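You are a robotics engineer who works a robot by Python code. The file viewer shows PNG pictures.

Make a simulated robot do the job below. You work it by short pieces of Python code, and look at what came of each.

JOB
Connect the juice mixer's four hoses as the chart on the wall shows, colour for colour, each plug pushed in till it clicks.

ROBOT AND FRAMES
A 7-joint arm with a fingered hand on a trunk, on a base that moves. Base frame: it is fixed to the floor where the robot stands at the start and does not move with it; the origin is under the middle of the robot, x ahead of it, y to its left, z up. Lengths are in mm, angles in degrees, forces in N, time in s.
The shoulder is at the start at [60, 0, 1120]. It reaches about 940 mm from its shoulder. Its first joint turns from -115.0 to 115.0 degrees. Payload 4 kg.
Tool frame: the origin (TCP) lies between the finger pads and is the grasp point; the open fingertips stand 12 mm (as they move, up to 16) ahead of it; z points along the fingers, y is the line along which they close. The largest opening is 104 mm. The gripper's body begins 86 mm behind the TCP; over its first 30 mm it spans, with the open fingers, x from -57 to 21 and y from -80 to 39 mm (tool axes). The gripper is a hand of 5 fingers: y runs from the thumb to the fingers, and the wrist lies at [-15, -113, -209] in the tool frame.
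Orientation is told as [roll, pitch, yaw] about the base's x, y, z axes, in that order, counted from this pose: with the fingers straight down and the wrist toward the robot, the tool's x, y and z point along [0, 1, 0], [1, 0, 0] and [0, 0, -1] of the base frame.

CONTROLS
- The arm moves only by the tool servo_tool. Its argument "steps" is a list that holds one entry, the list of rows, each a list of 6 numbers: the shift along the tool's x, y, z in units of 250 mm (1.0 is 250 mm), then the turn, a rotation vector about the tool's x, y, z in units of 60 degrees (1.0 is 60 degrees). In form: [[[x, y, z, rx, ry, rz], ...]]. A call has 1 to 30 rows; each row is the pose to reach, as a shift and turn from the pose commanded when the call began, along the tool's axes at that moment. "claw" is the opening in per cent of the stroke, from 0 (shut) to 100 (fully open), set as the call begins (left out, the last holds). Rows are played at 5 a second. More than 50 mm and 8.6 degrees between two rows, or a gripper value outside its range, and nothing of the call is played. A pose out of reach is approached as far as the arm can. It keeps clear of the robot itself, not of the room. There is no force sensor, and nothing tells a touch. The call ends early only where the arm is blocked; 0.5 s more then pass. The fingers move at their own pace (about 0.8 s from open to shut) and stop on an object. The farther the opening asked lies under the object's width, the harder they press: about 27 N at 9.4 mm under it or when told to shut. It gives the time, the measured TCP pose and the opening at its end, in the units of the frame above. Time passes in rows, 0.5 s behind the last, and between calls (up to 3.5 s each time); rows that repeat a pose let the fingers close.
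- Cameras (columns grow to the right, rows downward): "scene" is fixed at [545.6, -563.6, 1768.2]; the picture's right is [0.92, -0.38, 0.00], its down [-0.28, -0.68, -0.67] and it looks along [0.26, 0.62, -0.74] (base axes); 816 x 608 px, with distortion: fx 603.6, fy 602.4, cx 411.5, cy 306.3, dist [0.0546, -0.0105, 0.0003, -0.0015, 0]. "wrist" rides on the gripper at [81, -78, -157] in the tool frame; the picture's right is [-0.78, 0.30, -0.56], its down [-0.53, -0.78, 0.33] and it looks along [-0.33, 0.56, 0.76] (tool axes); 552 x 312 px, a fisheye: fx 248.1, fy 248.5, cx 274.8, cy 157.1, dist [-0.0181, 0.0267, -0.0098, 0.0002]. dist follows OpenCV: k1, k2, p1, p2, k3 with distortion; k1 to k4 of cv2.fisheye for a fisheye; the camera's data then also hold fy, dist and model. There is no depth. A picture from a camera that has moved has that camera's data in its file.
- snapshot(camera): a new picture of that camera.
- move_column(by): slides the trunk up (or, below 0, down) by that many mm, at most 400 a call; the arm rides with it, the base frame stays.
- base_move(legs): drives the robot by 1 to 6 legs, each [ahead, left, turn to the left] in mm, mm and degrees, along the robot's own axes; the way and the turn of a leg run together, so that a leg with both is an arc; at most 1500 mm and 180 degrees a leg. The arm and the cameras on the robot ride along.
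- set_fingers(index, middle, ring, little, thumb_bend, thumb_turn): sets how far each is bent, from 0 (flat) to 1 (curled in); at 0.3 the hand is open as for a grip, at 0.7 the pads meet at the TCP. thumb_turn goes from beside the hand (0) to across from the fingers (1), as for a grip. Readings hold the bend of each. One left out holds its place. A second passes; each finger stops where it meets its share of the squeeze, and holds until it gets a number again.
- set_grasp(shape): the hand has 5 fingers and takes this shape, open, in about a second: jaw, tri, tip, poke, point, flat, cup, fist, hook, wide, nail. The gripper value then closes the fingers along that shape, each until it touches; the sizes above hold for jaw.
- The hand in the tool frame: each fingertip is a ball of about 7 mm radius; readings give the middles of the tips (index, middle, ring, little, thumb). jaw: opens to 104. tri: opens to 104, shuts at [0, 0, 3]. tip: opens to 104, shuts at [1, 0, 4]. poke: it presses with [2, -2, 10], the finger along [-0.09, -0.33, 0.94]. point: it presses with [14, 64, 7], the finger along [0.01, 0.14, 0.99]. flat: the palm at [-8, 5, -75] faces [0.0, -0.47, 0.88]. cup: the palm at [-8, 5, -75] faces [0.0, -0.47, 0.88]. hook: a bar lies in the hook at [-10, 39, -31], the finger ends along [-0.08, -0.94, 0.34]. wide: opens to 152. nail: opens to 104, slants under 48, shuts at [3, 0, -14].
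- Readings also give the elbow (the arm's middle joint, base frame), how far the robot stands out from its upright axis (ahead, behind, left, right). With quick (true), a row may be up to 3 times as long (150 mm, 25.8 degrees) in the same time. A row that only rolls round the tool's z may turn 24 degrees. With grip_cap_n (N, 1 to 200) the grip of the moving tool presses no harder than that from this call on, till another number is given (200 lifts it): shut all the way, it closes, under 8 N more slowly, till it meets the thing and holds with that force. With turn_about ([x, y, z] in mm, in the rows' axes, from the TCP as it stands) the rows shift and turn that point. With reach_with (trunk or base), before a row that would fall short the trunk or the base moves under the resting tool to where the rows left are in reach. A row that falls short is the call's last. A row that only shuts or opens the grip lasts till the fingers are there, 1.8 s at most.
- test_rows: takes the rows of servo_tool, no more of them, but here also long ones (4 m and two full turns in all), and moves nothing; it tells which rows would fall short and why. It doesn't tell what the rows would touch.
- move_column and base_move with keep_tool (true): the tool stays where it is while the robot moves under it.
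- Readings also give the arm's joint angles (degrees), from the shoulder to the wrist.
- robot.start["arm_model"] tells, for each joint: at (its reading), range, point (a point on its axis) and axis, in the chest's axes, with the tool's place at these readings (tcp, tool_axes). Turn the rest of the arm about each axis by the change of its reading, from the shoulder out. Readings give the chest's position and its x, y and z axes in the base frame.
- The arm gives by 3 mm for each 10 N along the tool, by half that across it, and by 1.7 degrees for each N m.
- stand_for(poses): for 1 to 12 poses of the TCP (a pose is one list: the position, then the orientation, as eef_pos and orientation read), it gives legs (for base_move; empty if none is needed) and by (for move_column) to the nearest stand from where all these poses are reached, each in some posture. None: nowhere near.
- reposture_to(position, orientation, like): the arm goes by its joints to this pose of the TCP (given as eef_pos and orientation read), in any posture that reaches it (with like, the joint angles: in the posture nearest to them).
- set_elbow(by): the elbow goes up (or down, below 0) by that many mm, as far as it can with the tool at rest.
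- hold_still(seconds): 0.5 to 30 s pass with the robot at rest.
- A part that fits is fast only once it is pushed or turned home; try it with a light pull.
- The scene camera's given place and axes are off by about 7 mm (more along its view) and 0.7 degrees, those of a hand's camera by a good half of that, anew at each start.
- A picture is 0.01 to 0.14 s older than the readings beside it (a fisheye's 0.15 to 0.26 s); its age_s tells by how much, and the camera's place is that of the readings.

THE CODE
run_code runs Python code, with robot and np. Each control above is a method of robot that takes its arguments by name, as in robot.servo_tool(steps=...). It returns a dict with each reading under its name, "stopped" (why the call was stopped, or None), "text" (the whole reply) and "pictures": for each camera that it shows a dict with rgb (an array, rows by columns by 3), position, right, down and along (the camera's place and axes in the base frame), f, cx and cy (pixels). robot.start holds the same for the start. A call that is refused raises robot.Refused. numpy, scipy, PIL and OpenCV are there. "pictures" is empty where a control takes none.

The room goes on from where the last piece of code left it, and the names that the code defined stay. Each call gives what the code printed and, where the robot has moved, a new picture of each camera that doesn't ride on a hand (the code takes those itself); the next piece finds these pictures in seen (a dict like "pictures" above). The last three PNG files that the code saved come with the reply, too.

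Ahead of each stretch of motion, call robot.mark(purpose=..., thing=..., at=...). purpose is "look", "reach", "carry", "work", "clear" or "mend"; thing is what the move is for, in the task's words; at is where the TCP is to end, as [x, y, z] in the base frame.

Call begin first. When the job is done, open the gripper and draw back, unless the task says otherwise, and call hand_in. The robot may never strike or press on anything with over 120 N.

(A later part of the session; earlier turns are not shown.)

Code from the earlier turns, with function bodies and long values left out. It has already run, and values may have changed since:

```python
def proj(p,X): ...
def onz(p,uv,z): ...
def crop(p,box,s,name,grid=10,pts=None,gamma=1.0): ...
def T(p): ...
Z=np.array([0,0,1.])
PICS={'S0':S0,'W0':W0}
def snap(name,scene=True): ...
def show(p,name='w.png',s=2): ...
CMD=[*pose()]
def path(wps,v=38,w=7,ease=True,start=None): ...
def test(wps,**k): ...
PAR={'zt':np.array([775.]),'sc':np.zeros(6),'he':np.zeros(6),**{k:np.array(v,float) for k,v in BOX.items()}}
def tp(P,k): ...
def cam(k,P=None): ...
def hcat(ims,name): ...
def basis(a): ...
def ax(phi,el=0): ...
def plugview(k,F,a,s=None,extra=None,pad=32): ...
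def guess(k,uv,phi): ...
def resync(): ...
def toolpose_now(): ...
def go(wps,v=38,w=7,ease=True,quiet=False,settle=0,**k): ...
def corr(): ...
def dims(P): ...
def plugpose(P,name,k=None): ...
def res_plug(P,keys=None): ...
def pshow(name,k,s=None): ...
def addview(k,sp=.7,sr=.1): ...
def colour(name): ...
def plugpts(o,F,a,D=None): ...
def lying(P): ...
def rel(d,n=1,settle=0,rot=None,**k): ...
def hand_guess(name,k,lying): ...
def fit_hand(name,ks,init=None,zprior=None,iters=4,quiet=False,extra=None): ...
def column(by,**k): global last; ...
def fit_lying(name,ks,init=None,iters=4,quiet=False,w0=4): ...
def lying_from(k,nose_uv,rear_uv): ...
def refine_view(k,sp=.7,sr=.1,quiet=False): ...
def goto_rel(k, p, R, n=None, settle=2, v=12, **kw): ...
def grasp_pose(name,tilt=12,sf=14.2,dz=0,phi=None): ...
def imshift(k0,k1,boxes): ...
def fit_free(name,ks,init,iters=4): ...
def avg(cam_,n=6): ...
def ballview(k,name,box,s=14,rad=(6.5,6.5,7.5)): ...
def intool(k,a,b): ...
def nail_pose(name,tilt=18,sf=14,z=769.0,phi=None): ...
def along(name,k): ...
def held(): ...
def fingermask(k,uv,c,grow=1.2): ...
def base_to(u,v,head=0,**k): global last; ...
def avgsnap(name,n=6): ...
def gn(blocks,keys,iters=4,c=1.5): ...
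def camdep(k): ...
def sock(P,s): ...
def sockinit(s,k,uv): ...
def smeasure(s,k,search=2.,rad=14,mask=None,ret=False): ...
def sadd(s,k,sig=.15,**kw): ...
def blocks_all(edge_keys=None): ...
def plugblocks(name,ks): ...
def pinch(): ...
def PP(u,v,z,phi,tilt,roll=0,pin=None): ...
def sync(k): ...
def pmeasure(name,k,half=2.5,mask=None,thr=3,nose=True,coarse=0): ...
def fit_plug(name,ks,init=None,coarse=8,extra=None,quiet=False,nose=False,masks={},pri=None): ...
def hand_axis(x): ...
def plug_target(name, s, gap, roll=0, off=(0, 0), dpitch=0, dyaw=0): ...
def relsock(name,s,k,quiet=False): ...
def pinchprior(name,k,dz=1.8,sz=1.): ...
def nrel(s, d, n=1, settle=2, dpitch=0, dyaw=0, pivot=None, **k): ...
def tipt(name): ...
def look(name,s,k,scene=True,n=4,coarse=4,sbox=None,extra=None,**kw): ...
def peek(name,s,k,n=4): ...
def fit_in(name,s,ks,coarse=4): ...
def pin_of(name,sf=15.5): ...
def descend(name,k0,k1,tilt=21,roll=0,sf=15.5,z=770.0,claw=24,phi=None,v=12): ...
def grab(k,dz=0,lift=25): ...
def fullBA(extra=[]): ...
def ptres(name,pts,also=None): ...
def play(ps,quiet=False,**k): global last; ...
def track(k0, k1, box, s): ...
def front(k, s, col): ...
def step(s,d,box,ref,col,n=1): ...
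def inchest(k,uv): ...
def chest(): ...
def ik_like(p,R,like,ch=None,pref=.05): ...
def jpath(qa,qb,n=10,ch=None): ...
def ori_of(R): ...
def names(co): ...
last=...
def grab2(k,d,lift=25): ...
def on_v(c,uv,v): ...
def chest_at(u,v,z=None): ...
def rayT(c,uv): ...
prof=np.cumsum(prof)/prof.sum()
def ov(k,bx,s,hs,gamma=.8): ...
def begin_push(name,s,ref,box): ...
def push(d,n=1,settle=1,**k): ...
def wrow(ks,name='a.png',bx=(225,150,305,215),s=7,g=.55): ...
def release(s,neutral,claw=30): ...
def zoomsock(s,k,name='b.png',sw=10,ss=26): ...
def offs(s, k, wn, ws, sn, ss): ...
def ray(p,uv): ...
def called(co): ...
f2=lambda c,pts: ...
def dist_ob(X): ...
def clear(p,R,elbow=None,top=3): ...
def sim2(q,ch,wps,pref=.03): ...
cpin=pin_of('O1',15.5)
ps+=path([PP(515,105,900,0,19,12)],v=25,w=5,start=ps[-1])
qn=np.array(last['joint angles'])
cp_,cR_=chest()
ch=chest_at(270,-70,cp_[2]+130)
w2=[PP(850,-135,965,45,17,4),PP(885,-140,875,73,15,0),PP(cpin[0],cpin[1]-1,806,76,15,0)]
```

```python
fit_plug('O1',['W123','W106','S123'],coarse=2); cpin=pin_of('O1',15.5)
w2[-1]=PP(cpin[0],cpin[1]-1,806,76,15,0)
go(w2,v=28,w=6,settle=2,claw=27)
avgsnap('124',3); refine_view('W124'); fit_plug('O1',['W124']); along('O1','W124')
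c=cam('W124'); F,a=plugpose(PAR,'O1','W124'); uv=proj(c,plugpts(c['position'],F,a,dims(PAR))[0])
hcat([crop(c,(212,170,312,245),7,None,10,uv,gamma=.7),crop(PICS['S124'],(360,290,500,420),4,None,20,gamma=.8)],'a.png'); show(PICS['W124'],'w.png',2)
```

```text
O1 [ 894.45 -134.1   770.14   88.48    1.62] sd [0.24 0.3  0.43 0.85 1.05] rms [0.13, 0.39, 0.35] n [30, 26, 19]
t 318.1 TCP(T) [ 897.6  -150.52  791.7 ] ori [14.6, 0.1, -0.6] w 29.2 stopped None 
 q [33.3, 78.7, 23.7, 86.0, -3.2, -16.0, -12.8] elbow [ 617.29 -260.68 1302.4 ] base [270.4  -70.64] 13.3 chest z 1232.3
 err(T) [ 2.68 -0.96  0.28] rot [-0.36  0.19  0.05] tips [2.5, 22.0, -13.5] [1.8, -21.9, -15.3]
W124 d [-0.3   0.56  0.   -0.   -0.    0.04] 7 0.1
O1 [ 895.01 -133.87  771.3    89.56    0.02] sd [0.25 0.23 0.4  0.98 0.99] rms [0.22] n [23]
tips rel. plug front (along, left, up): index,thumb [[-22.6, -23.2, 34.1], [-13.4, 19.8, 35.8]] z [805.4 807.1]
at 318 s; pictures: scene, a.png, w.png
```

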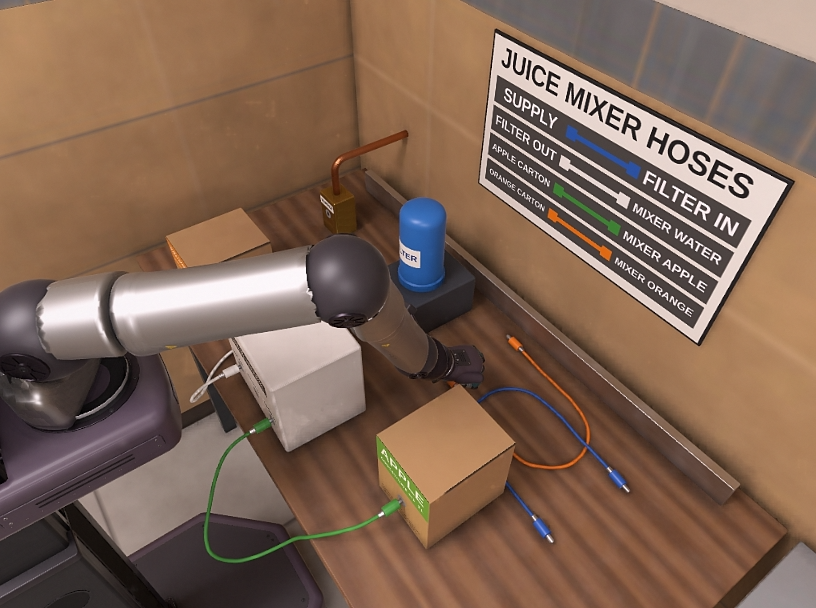

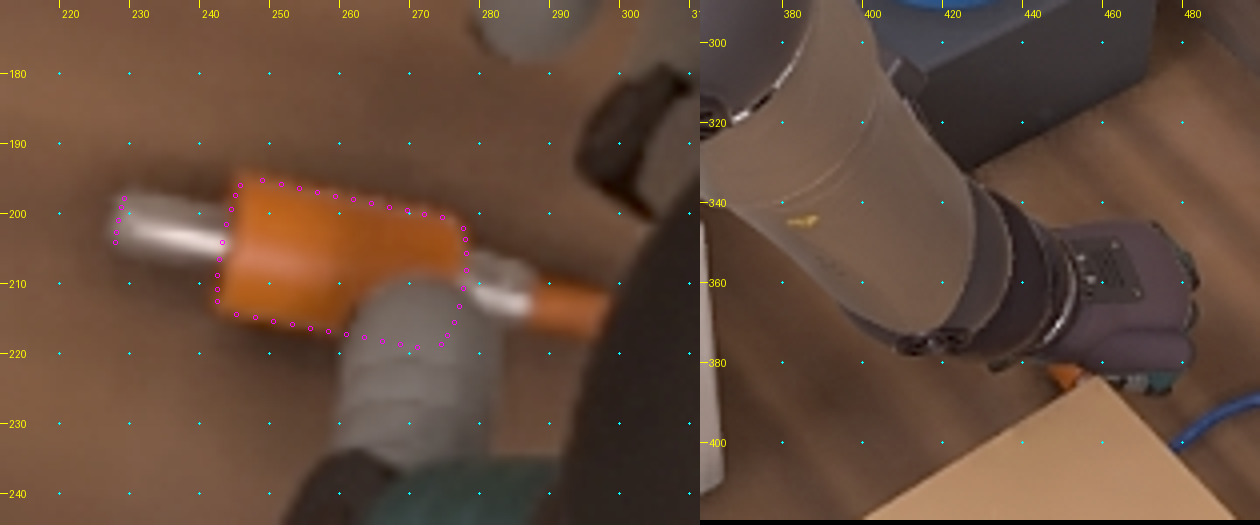

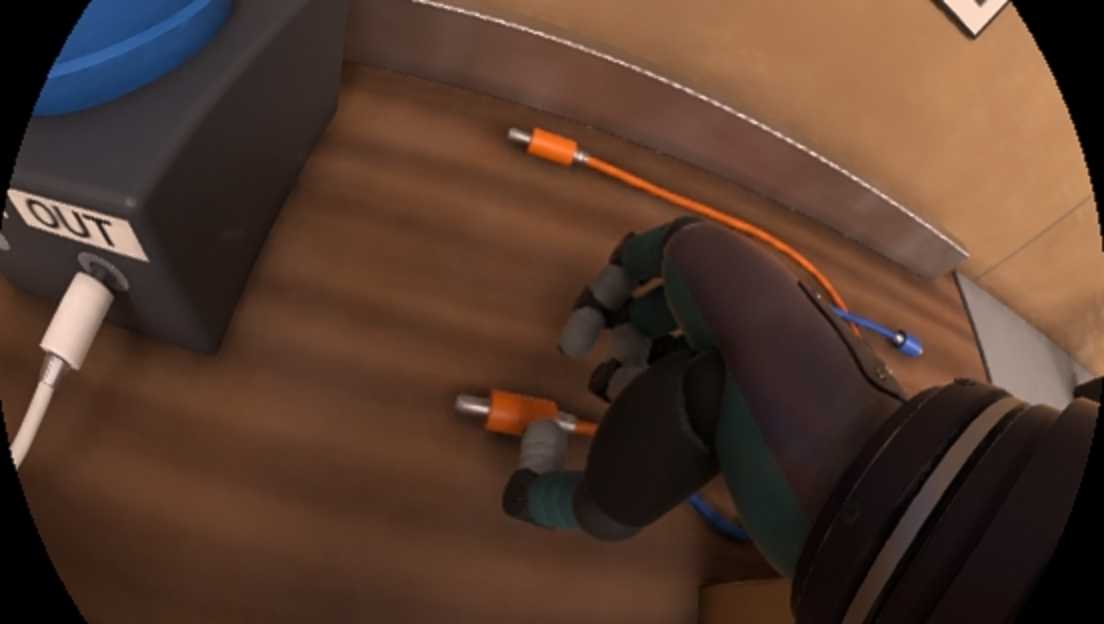

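```python
descend('O1','W124','125',tilt=15,roll=0,sf=15,z=770.5,claw=27,phi=77)
```

```text
t 319.5 TCP(T) [ 895.51 -148.07  755.  ] ori [15.4, 0.0, 0.4] w 29.2 stopped None 
 q [34.5, 85.1, 25.1, 81.5, -7.2, -16.4, -13.5] elbow [ 619.25 -266.69 1260.5 ] base [270.49 -70.67] 13.3 chest z 1232.3
 err(T) [-0.24 -0.26 -0.92] rot [ 0.39 -0.09  0.05] tips [2.5, 22.0, -13.5] [1.8, -21.9, -15.3]
W125 d [ 0.07 -0.12 -0.    0.    0.   -0.01] 3 0.08
O1 [ 894.28 -133.76  771.2    89.66   -0.  ] sd [0.25 0.23 0.4  0.8  0.97] rms [0.44] n [28]
tips rel. plug front (along, left, up): index,thumb [[-20.5, -22.2, -2.3], [-12.0, 20.9, -0.8]] z [768.9 770.4]
at 320 s; pictures: scene, a.png
```

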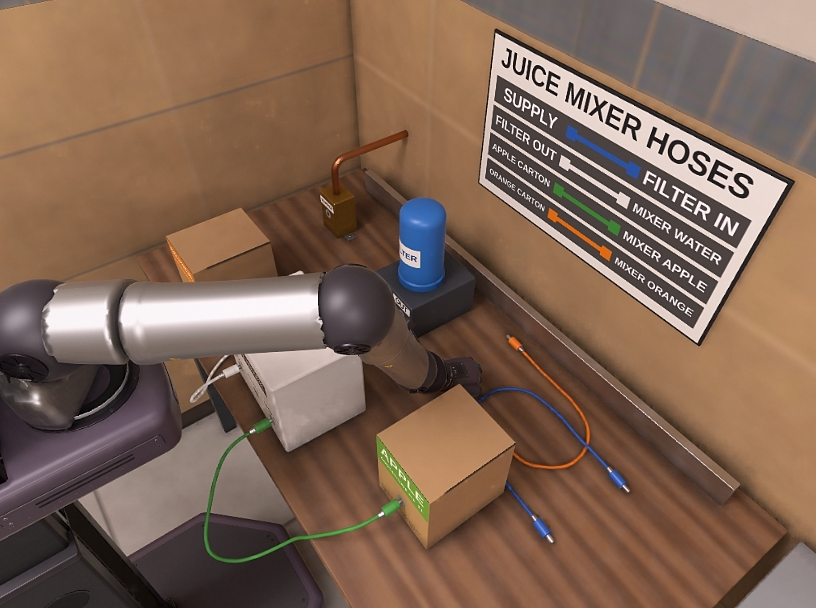

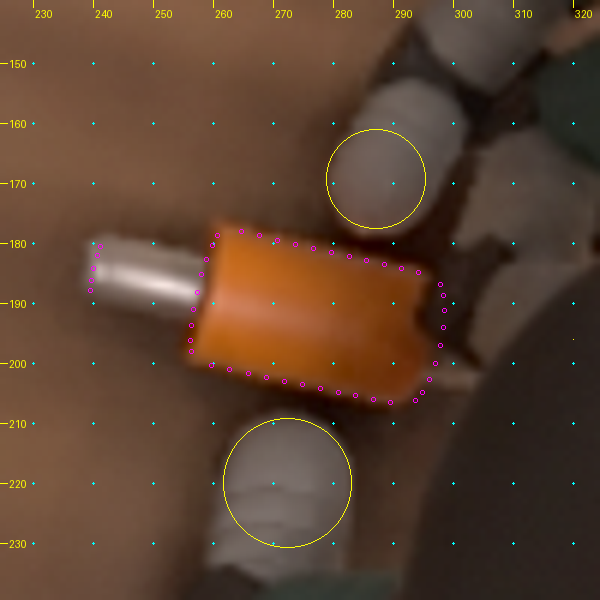

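```python
robot.mark(purpose='carry',thing='orange hose',at=[float(t) for t in PP(920,-230,1440,0,68)[0]])
ok=grab2('126',[-0.3,1.0,-0.8],lift=25); print(ok)
if ok: fit_plug('hO1',['W126'],init=[18.5,-1.5,-10,0,14],extra=pinchprior('hO1','W126'),coarse=3)
```

```text
t 322.5 TCP(T) [ 894.54 -146.51  778.5 ] ori [15.4, 0.1, 0.4] w 9.8 stopped None 
 q [34.2, 81.2, 24.7, 84.7, -5.7, -16.1, -13.0] elbow [ 615.73 -264.21 1289.  ] base [270.4  -70.64] 13.3 chest z 1232.3
 err(T) [-0.91  0.31 -1.62] rot [0.41 0.01 0.05] tips [5.0, 11.1, -14.1] [1.3, -13.3, -14.9]
width 14.7 9.8
True
hO1 [17.69 -2.89 -8.9  -5.68 25.5 ] sd [0.37 0.39 0.66 1.13 1.98] rms [0.17] n [24]
at 322 s; pictures: scene, a.png
```

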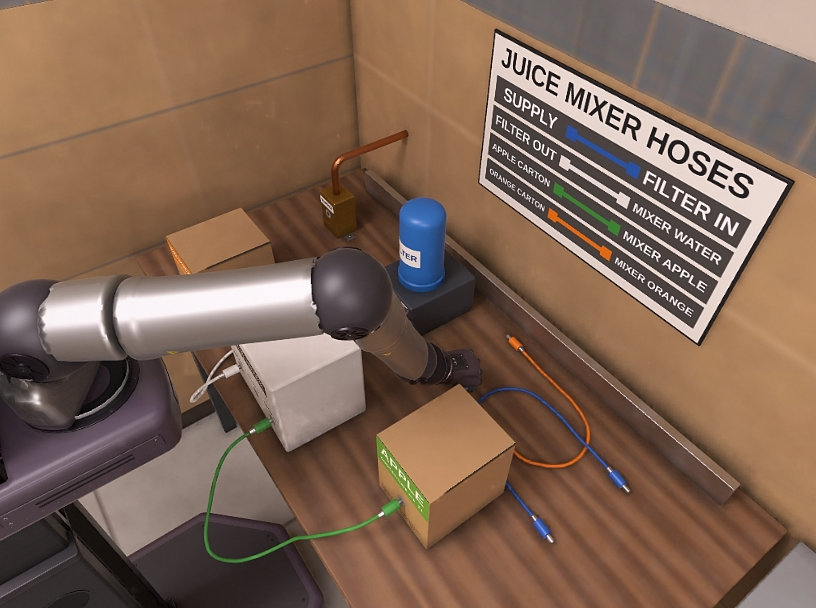

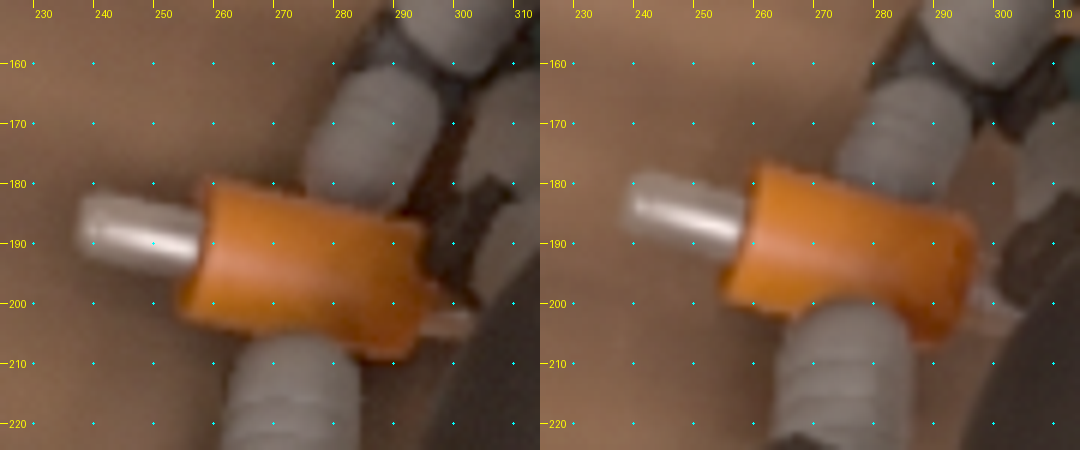

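```python
wps=[PP(900,-150,900,72,20),PP(905,-230,1060,45,42),PP(905,-320,1230,15,60),PP(905,-320,1400,0,66),PP(890,-290,1510,0,66)]
sim2(np.array(last['joint angles']),chest(),wps,.1); test(wps)
print(len(path(wps,v=30,w=5.5)))
go(wps,v=30,w=5.5)
snap('127'); show(PICS['S127'],'s.png',2); wrow(['126','127'],g=.8)
```

```text
0 q [ 34.  65.  24.  94. -10. -13.   4.] err 0.0 elbow [ 597. -248. 1378.] way (22, 'tube2', 'apple') end [(42, 'heel', 'apple'), (57, 'palmL', 'apple')]
1 q [ 53.  50.  36. 104.  -5. -15.  25.] err 0.0 elbow [ 495. -284. 1456.] way (49, 'heel', 'apple') end [(122, 'little', 'apple'), (139, 'little2', 'apple')]
2 q [ 45.  28.  23. 106.  16. -19.  46.] err 0.0 elbow [ 449. -186. 1541.] way (139, 'little', 'apple') end [(265, 'index', 'wallB'), (265, 'little', 'apple')]
3 q [ -4.  14. -29.  95. 104. -13. -17.] err 0.0 elbow [ 420.  -63. 1571.] way (267, 'index', 'wallB') end [(267, 'thumb', 'wallB'), (281, 'index', 'wallB')]
4 q [ 13.   6.  -3.  85. 130. -29. -50.] err 0.0 elbow [ 369.  -78. 1580.] way (268, 'thumb', 'wallB') end [(282, 'thumb', 'wallB'), (296, 'index', 'wallB')]
22 rows: every row is in reach
fingertips at the last pose, as now bent (base frame): [[933.0, -92.0, 1508.0], [885.0, -90.0, 1515.0], [872.0, -91.0, 1503.0], [862.0, -92.0, 1494.0], [925.0, -68.0, 1507.0]]
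28
t 329.3 TCP(T) [ 897.46 -293.15 1500.8 ] ori [66.3, 0.4, -76.6] w 9.8 stopped None 
 q [56.0, 7.6, 44.1, 85.7, 120.1, -32.1, -44.9] elbow [ 357.09 -109.82 1578.4 ] base [270.49 -70.67] 13.3 chest z 1232.8
 err(T) [-4.63 -2.55 -0.97] rot [ 0.4  -0.3   0.05] tips [5.0, 11.1, -14.1] [2.8, -12.8, -15.6]
at 330 s; pictures: scene, s.png, a.png
```

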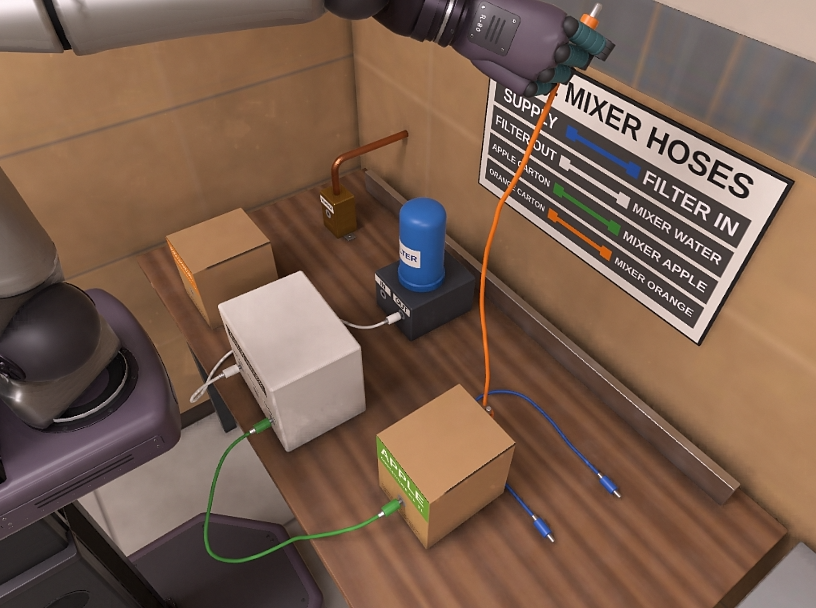

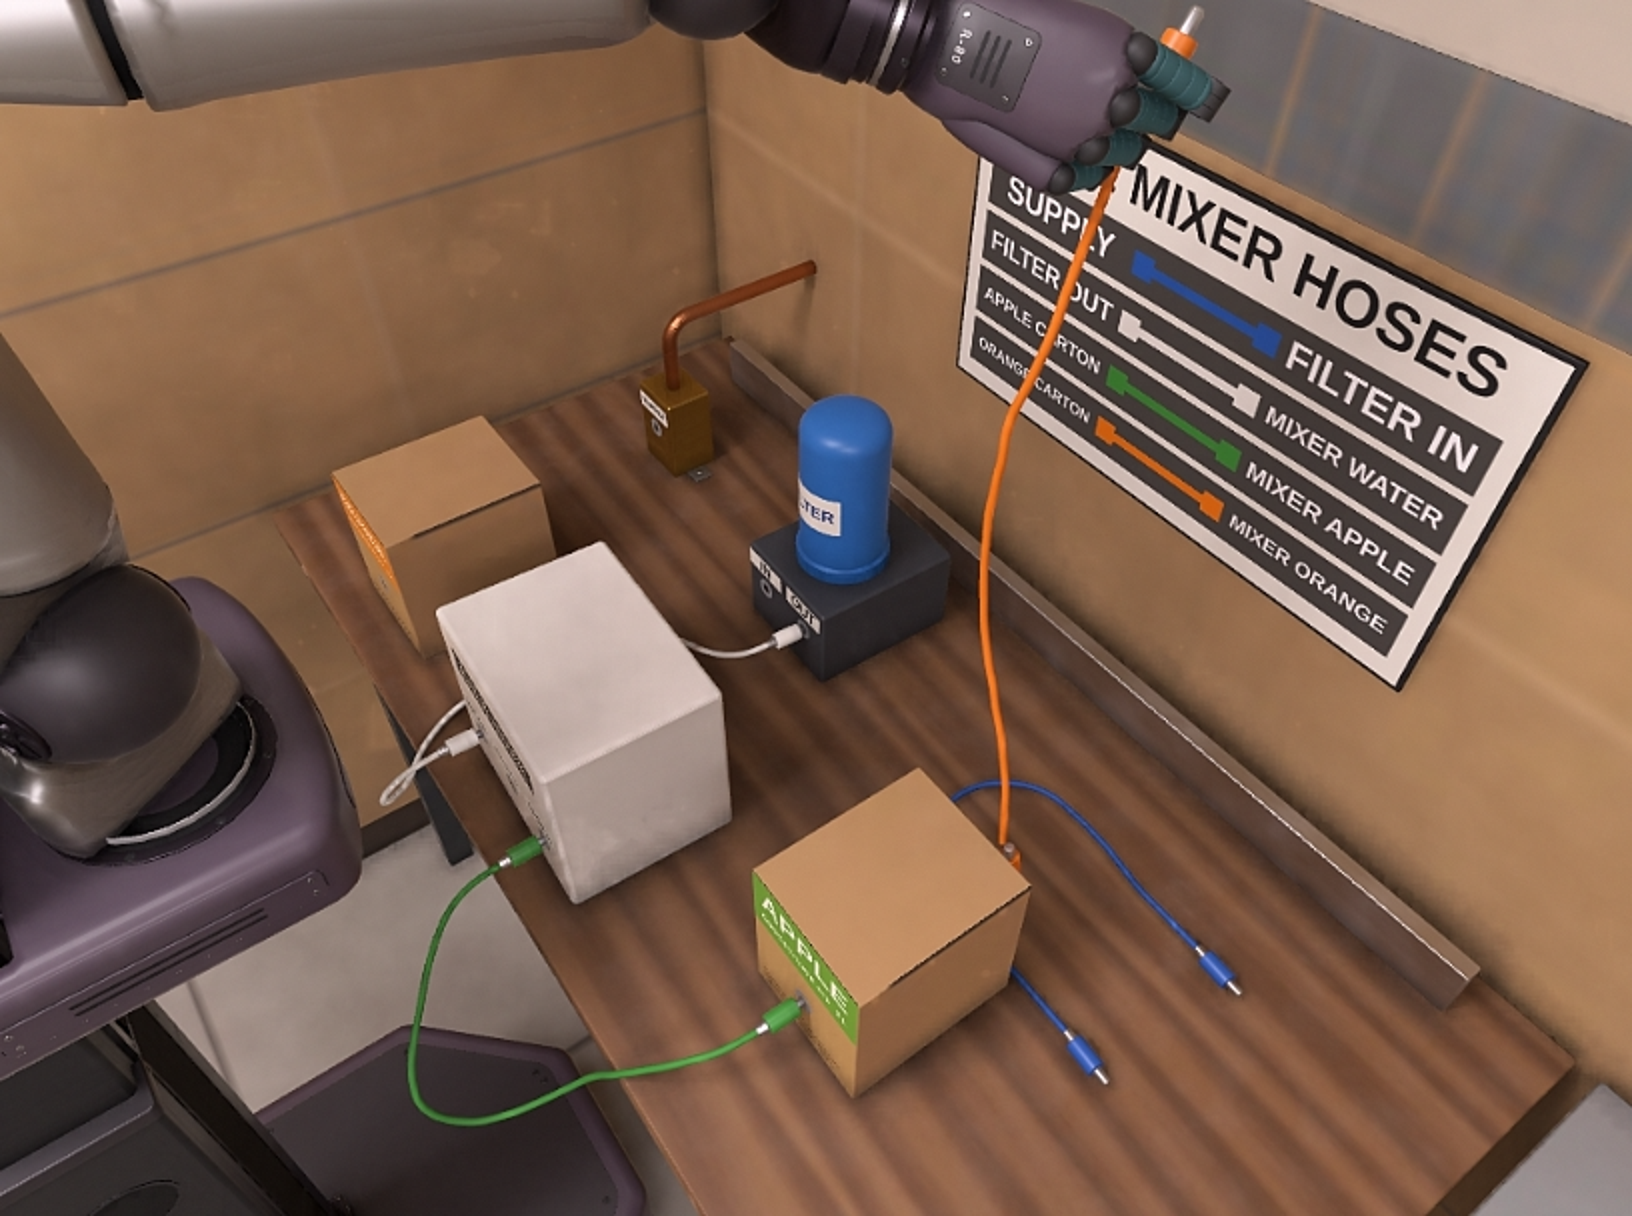

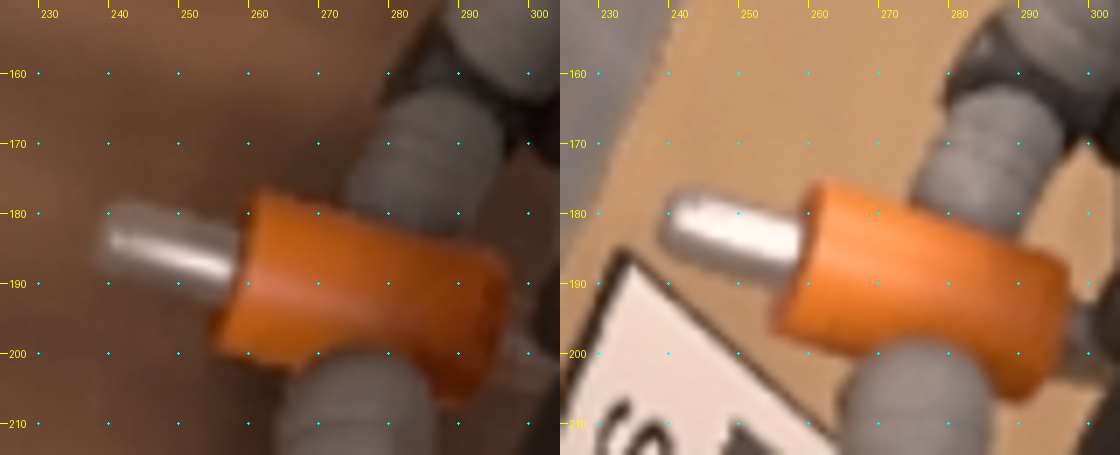

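```python
avgsnap('128',4); refine_view('W128')
PAR['hO1']=np.array([18,-3,-10,-6,15.])
fit_plug('hO1',['W128'],extra=pinchprior('hO1','W128'),coarse=2)
hs=[(PAR['hO1'],(0,255,0))]
m=proj(cam('S128'),plugpose(PAR,'hO1','S128')[0]); print(m)
hcat([ov('W128',(232,160,307,220),8,hs,.9),ov('S128',(570,0,615,45),13,hs,.9)],'a.png')
p0_,R0_=CMD; p1_,R1_=PP(885,-30,1515,0,66)
test([(p1_,R1_)])
play([(p0_+(p1_-p0_)*t,R1_) for t in prof])
base_to(225,165,0); resync()
snap('129')
```

```text
W128 d [-0.15 -0.04 -0.18 -0.    0.03 -0.  ] 12 0.06
hO1 [18.89 -0.31 -9.53  1.26 21.92] sd [0.39 0.47 0.77 1.46 2.36] rms [0.47] n [20]
[590.25  19.93]
9 rows: every row is in reach
fingertips at the last pose, as now bent (base frame): [[868.0, 160.0, 1515.0], [820.0, 161.0, 1521.0], [807.0, 160.0, 1509.0], [797.0, 159.0, 1500.0], [860.0, 182.0, 1514.0]]
t 338.8 TCP(T) [ 894.69  -33.28 1505.2 ] ori [66.4, 0.5, -76.7] w 9.7 stopped None 
 q [27.1, 11.7, 58.8, 83.5, 100.1, -71.7, -21.4] elbow [ 393.96 -101.71 1573.5 ] base [270.4  -70.64] 13.3 chest z 1232.9
 err(T) [-2.41 -2.68 -1.57] rot [ 0.5  -0.4  -0.05] tips [5.0, 11.1, -14.1] [2.8, -12.8, -15.6]
t 341.1 TCP(T) [ 849.12  203.02 1504.4 ] ori [66.4, 0.2, -76.5] w 9.7 stopped None 
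 q [27.1, 11.7, 58.8, 83.5, 100.1, -71.6, -21.4] elbow [ 351.46  135.41 1573.4 ] base [226.14 167.72] 13.3 chest z 1232.3
at 342 s; pictures: scene, a.png
```

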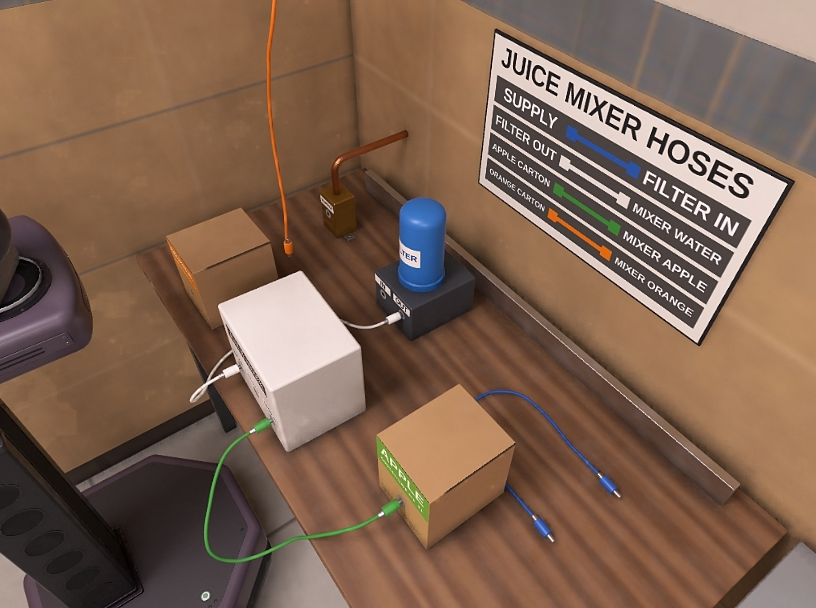

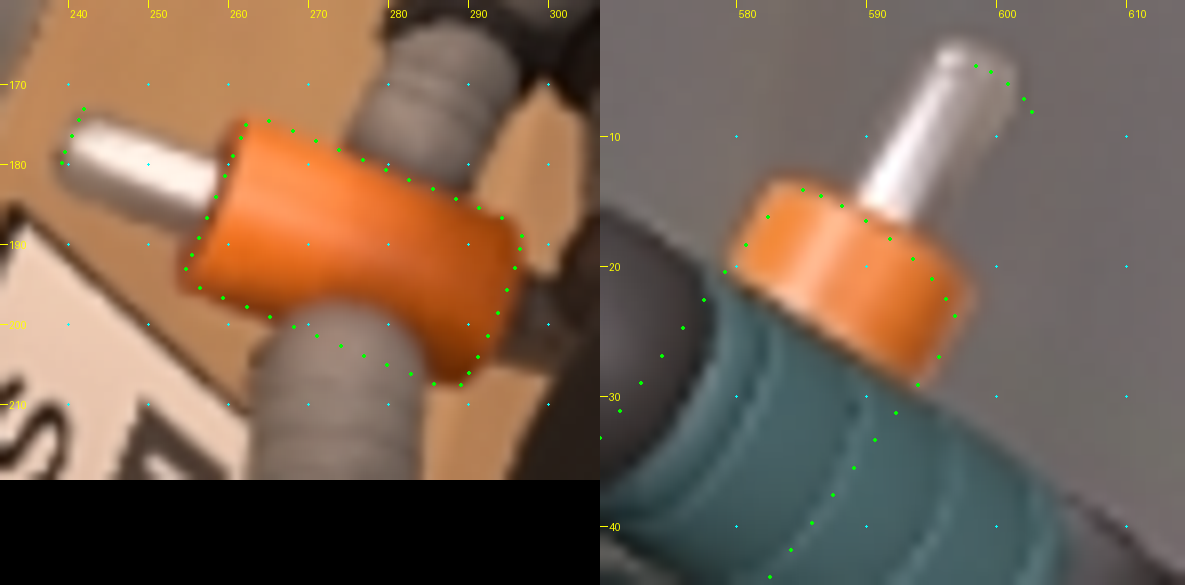

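```python
robot.mark(purpose='carry',thing='orange hose (lay its free plug left of the filter)',at=[float(t) for t in PP(790,205,1040,0,40)[0]])
p0_,R0_=CMD; p1_,R1_=PP(1040,212,1415,0,66)
test([(p1_,R1_)])
ps=[(p0_+(p1_-p0_)*t,R1_) for t in prof]+[(p1_-Z*t,R1_) for t in (8,16,24,30)]
play(ps)
ims=[]
for i in range(4):
    r=robot.snapshot(camera='scene'); pic=r['pictures']['scene']; ims.append(crop(pic,(345,205,425,285),5,None,20))
hcat(ims,'a.png')
```

```text
8 rows: every row is in reach
fingertips at the last pose, as now bent (base frame): [[967.0, 435.0, 1417.0], [919.0, 437.0, 1423.0], [906.0, 436.0, 1412.0], [896.0, 434.0, 1403.0], [959.0, 457.0, 1417.0]]
t 346.6 TCP(T) [1052.17  211.06 1377.6 ] ori [66.1, -0.1, -76.7] w 9.7 stopped None 
 q [4.2, 49.2, 45.6, 53.2, 76.6, -70.7, -19.8] elbow [ 550.23  146.2  1462.  ] base [226.09 167.94] 13.3 chest z 1232.4
 err(T) [ 0.07 -0.34  0.83] rot [-0.1  -0.1  -0.05] tips [5.0, 11.1, -14.1] [2.8, -12.8, -15.6]
at 347 s; pictures: scene, a.png
```

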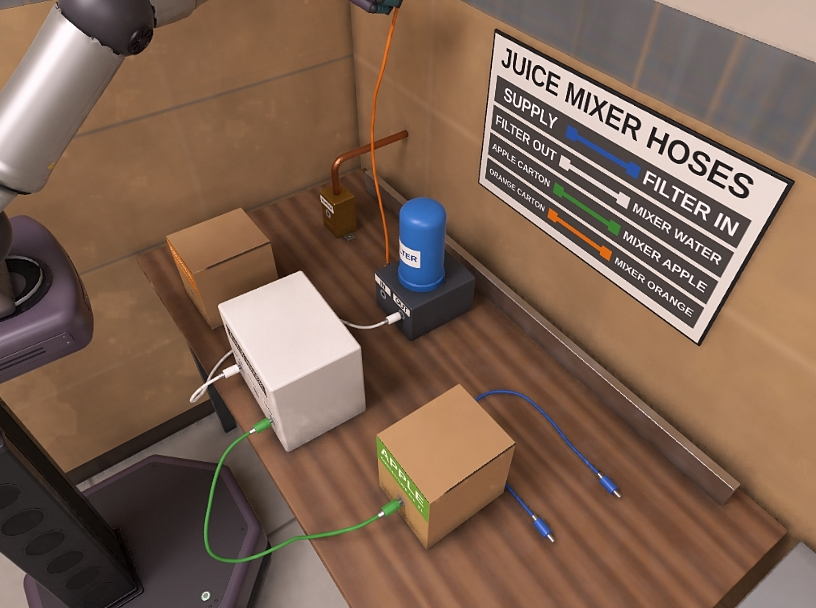

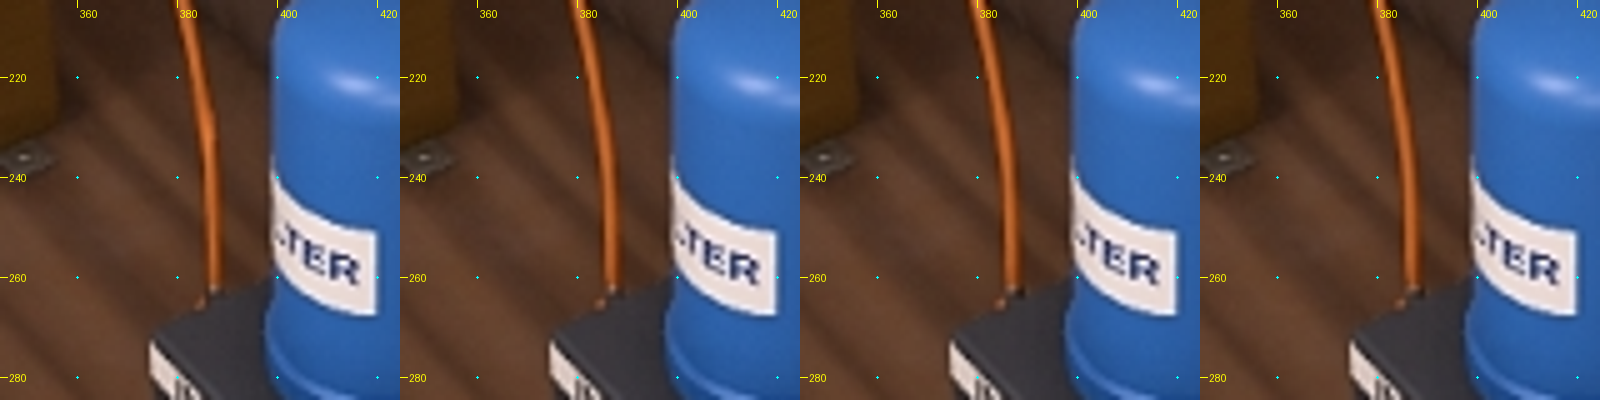

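```python
cs=cam('S129'); print([np.round(T(onz(cs,(387,266),z))) for z in (800,806)])
p0_,R0_=CMD; p1_,R1_=PP(1048,270,1402,0,66)
ps=[(p0_+(p1_-p0_)*t+Z*min(1,i/3)*(1-t)*17,R1_) for i,t in enumerate(prof)]+[(p1_-Z*t,R1_) for t in (6,14,20)]
play(ps)
snap('130'); crop(PICS['S130'],(335,200,425,290),8,'a.png',10)
```

```text
[array([961., 178., 800.]), array([958., 173., 806.])]
t 351.2 TCP(T) [1060.71  267.   1376.2 ] ori [66.0, -0.1, -76.5] w 9.8 stopped None 
 q [-4.3, 53.7, 44.6, 44.2, 75.5, -74.5, -21.9] elbow [ 569.5   185.41 1439.4 ] base [226.09 167.94] 13.3 chest z 1232.4
 err(T) [ 0.61 -2.4   2.43] rot [-0.1  -0.    0.15] tips [2.4, 11.5, -14.0] [1.6, -12.4, -14.5]
at 352 s; pictures: scene, a.png
```

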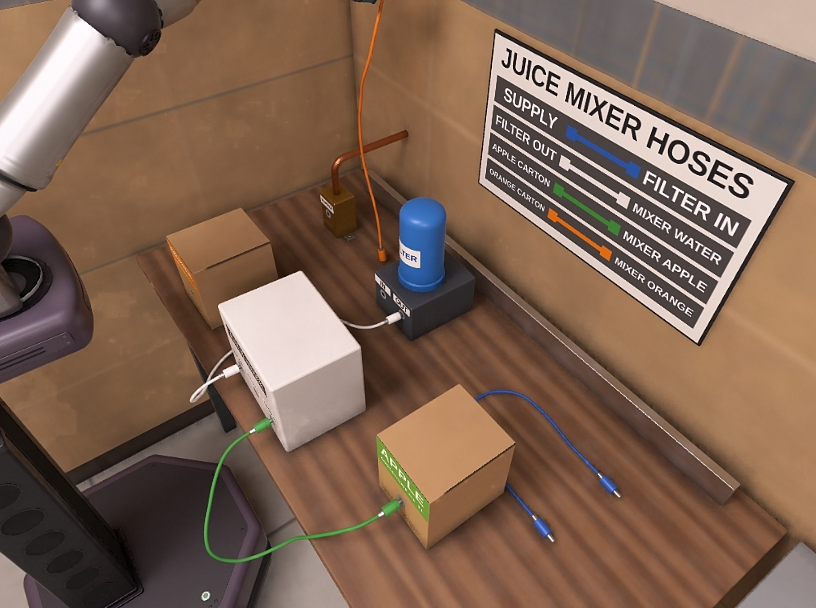

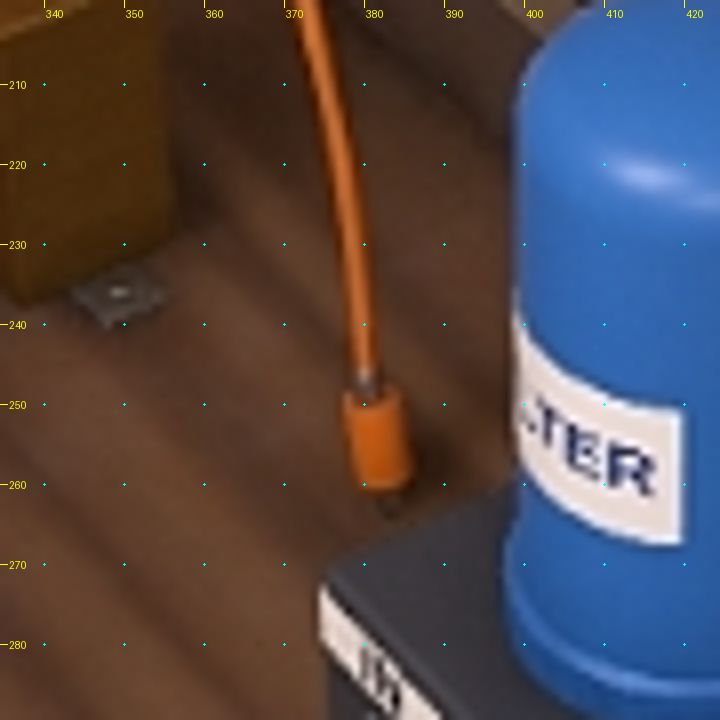

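```python
print(np.round(T(onz(cs,(383.3,263),765))))
wps=[PP(1000,245,1345,0,66),PP(905,222,1265,0,62),PP(810,208,1150,0,58),PP(765,205,990,0,58)]
sim2(np.array(last['joint angles']),chest(),wps,.1); test(wps)
print([clear(*PP(u_,205,990,0,58),top=2) for u_ in (700,600)])
go(wps,v=25,w=4)
snap('131'); crop(PICS['S131'],(220,170,440,340),5,'a.png',20)
```

```text
[980. 224. 765.]
0 q [ -2.  43.  31.  66.  84. -68.  -8.] err 0.0 elbow [ 526.  178. 1490.] way (131, 'thumb', 'wallB') end [(172, 'thumb', 'wallB'), (186, 'index', 'wallB')]
1 q [ -5.  32.  21.  94.  87. -63.   9.] err 0.0 elbow [ 471.  186. 1530.] way (183, 'thumb', 'wallB') end [(207, 'little', 'cartridge'), (221, 'wrist', 'wallL')]
2 q [-13.  32.  13. 114.  81. -62.  31.] err 0.0 elbow [ 472.  211. 1527.] way (163, 'little', 'mixer') end [(163, 'little', 'mixer'), (175, 'little2', 'mixer')]
3 q [-22.  57.   4. 116.  70. -66.  60.] err 0.0 elbow [ 559.  279. 1425.] way (33, 'little', 'mixer') end [(33, 'little', 'mixer'), (33, 'little2', 'mixer')]
15 rows: every row is in reach
fingertips at the last pose, as now bent (base frame): [[700.0, 365.0, 991.0], [653.0, 368.0, 1005.0], [639.0, 367.0, 995.0], [628.0, 365.0, 987.0], [693.0, 388.0, 991.0]]
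[[(33, 'little', 'mixer'), (33, 'little2', 'mixer')], [(33, 'little', 'mixer'), (42, 'little2', 'mixer')]]
t 356.4 TCP(T) [775.34 204.81 983.4 ] ori [58.0, 0.1, -76.7] w 9.8 stopped None 
 q [4.3, 64.3, 33.5, 116.4, 57.2, -87.7, 49.2] elbow [ 599.38  139.37 1380.7 ] base [226.11 168.03] 13.3 chest z 1232.3
 err(T) [-0.49  0.41  3.24] rot [ 0.1  -0.   -0.05] tips [2.4, 11.5, -14.0] [1.6, -12.4, -14.5]
at 356 s; pictures: scene, a.png
```

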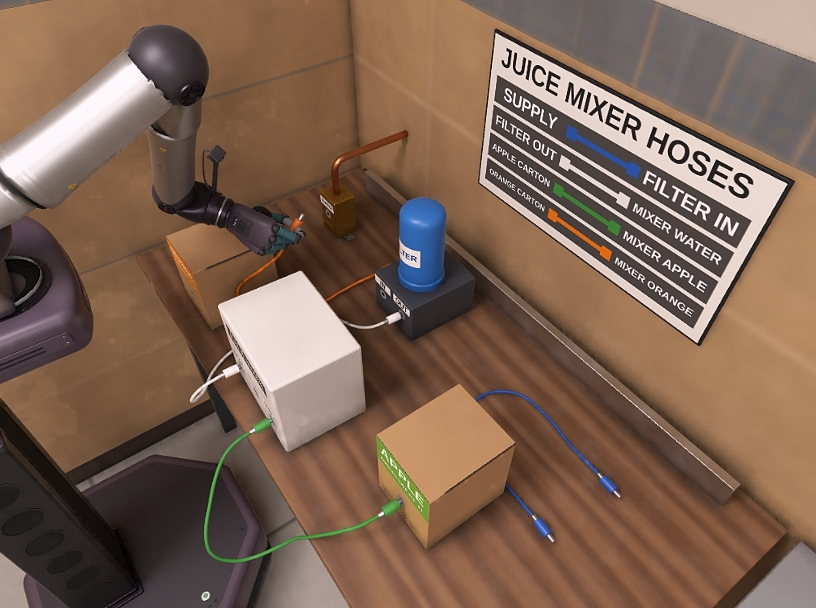

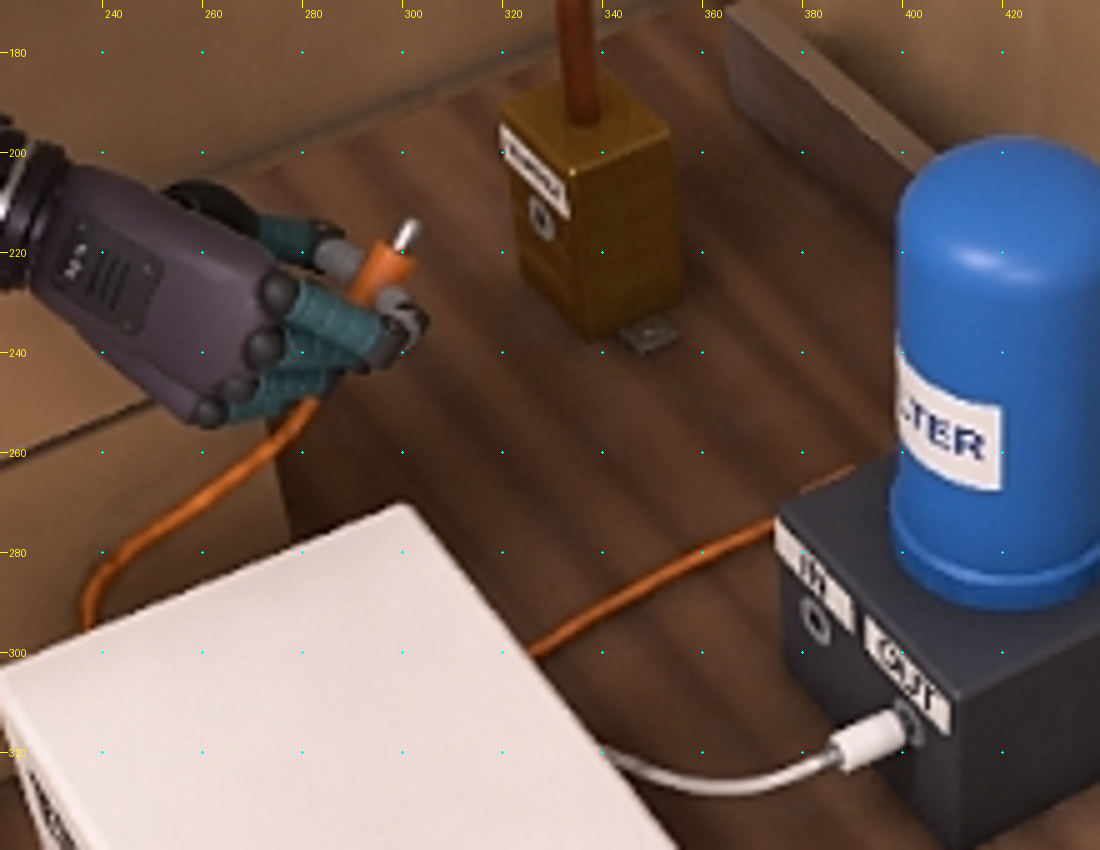

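```python
avgsnap('132',5); refine_view('W132')
def axis_from(k,wl,sl):
    ns=[np.cross(ray(cam(c_+k),l[0]),ray(cam(c_+k),l[1])) for c_,l in (('W',wl),('S',sl))]
    a=np.cross(*ns); a/=np.linalg.norm(a); a=tp(PAR,'W'+k)[1].T@a; a*=np.sign(a[0])
    print('yaw %.1f pitch %.1f'%(np.degrees(np.arcsin(a[1])),np.degrees(np.arctan2(a[2],a[0]))),'angle between planes',round(np.degrees(np.arccos(abs(ns[0]@ns[1])/np.linalg.norm(ns[0])/np.linalg.norm(ns[1])))))
    return a
def wline(name,k):
    F,a=plugpose(PAR,name,'W'+k); return proj(cam('W'+k),np.array([F+a*10,F-a*25]))
axis_from('128',wline('hO1','128'),[(589.7,20.6),(598.0,4.8)])
fit_plug('hO1',['W132'],extra=pinchprior('hO1','W132'),coarse=2)
hs=[(PAR['hO1'],(0,255,0))]
hcat([ov('W132',(232,160,307,220),8,hs,.9),crop(PICS['S132'],(282,208,308,234),22,None,5,gamma=.8)],'a.png')
```

```text
W132 d [ 0.84  1.44  1.51 -0.06 -0.15 -0.  ] 119 0.1
yaw -4.3 pitch 10.7 angle between planes 61
hO1 [ 18.27  -2.01 -10.4   -3.79  19.15] sd [0.36 0.43 0.76 1.54 2.71] rms [0.22] n [22]
at 356 s; pictures: a.png
```

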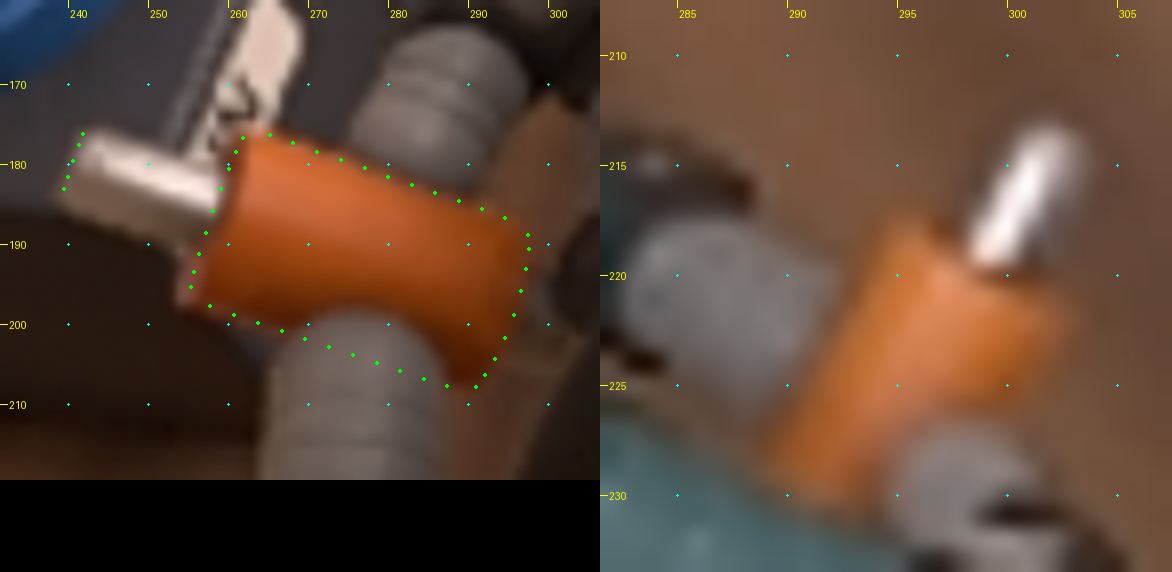

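```python
a_=axis_from('132',wline('hO1','132'),[(293.0,230.0),(302.0,214.3)])
def set_dir(name,k,yaw,pitch,along_ray=0):
    h=PAR[name].copy(); h[3:]=[yaw,pitch]
    fit_plug(name,['W'+k],init=h,extra=pinchprior(name,'W'+k),coarse=0,pri=[6,5,4,6,.5])
    e=PAR[name][:3]-np.array([81,-78,-157.]); PAR[name][:3]+=e/np.linalg.norm(e)*along_ray
set_dir('hO1','132',np.degrees(np.arcsin(a_[1])),np.degrees(np.arctan2(a_[2],a_[0])),2.5); print(PAR['hO1'])
print(T(sock(PAR,'OC')))
wo=[PP(545,205,935,0,52),PP(518,235,860,0,32,4),PP(510,300,826,2,17,10),plug_target('hO1','OC',18,14)]
sim2(np.array(last['joint angles']),chest_at(60,175),wo,.1)
robot.mark(purpose='carry',thing='orange hose plug to ORANGE CARTON',at=[float(t) for t in wo[-1][0]])
base_to(60,172,0); resync()
snap('133'); crop(PICS['S133'],(120,200,440,420),4,'a.png',20); test(wo)
```

```text
yaw -6.2 pitch 14.0 angle between planes 74
hO1 [ 18.25  -2.38 -11.25  -6.3   14.08] sd [0.37 0.41 0.68 0.85 0.5 ] rms [0.27] n [21]
[17.36 -1.3  -9.17 -6.3  14.08]
[560.6  335.34 818.59]
0 q [-18.  64.  10. 120.  67. -70.  64.] err 0.0 elbow [ 420.  274. 1386.] way (15, 'thumb', 'carton') end [(16, 'thumb', 'carton'), (20, 'index', 'mixer')]
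1 q [-22.  67.   8. 114.  79. -51.  47.] err 0.0 elbow [ 420.  296. 1370.] way (15, 'thumb', 'carton') end [(35, 'thumb', 'carton'), (47, 'thumb2', 'carton')]
2 q [-19.  68.  15. 105.  94. -45.  22.] err 0.0 elbow [ 430.  281. 1361.] way (36, 'thumb', 'carton') end [(41, 'index', 'carton'), (42, 'thumb', 'carton')]
3 q [-15.  71.  23.  98. 104. -49.  15.] err 0.0 elbow [ 441.  261. 1346.] way (32, 'thumb', 'carton') end [(32, 'thumb', 'carton'), (33, 'thumb2', 'carton')]
t 358.0 TCP(T) [611.74 209.2  981.5 ] ori [57.8, 0.1, -76.6] w 9.8 stopped None 
 q [4.3, 64.4, 33.5, 116.3, 57.2, -87.6, 49.1] elbow [ 436.44  146.59 1384.  ] base [ 63.19 167.54] 13.5 chest z 1232.9
11 rows: every row is in reach
fingertips at the last pose, as now bent (base frame): [[424.0, 435.0, 816.0], [403.0, 435.0, 860.0], [385.0, 434.0, 863.0], [373.0, 433.0, 866.0], [420.0, 458.0, 823.0]]
at 358 s; pictures: scene, a.png
```

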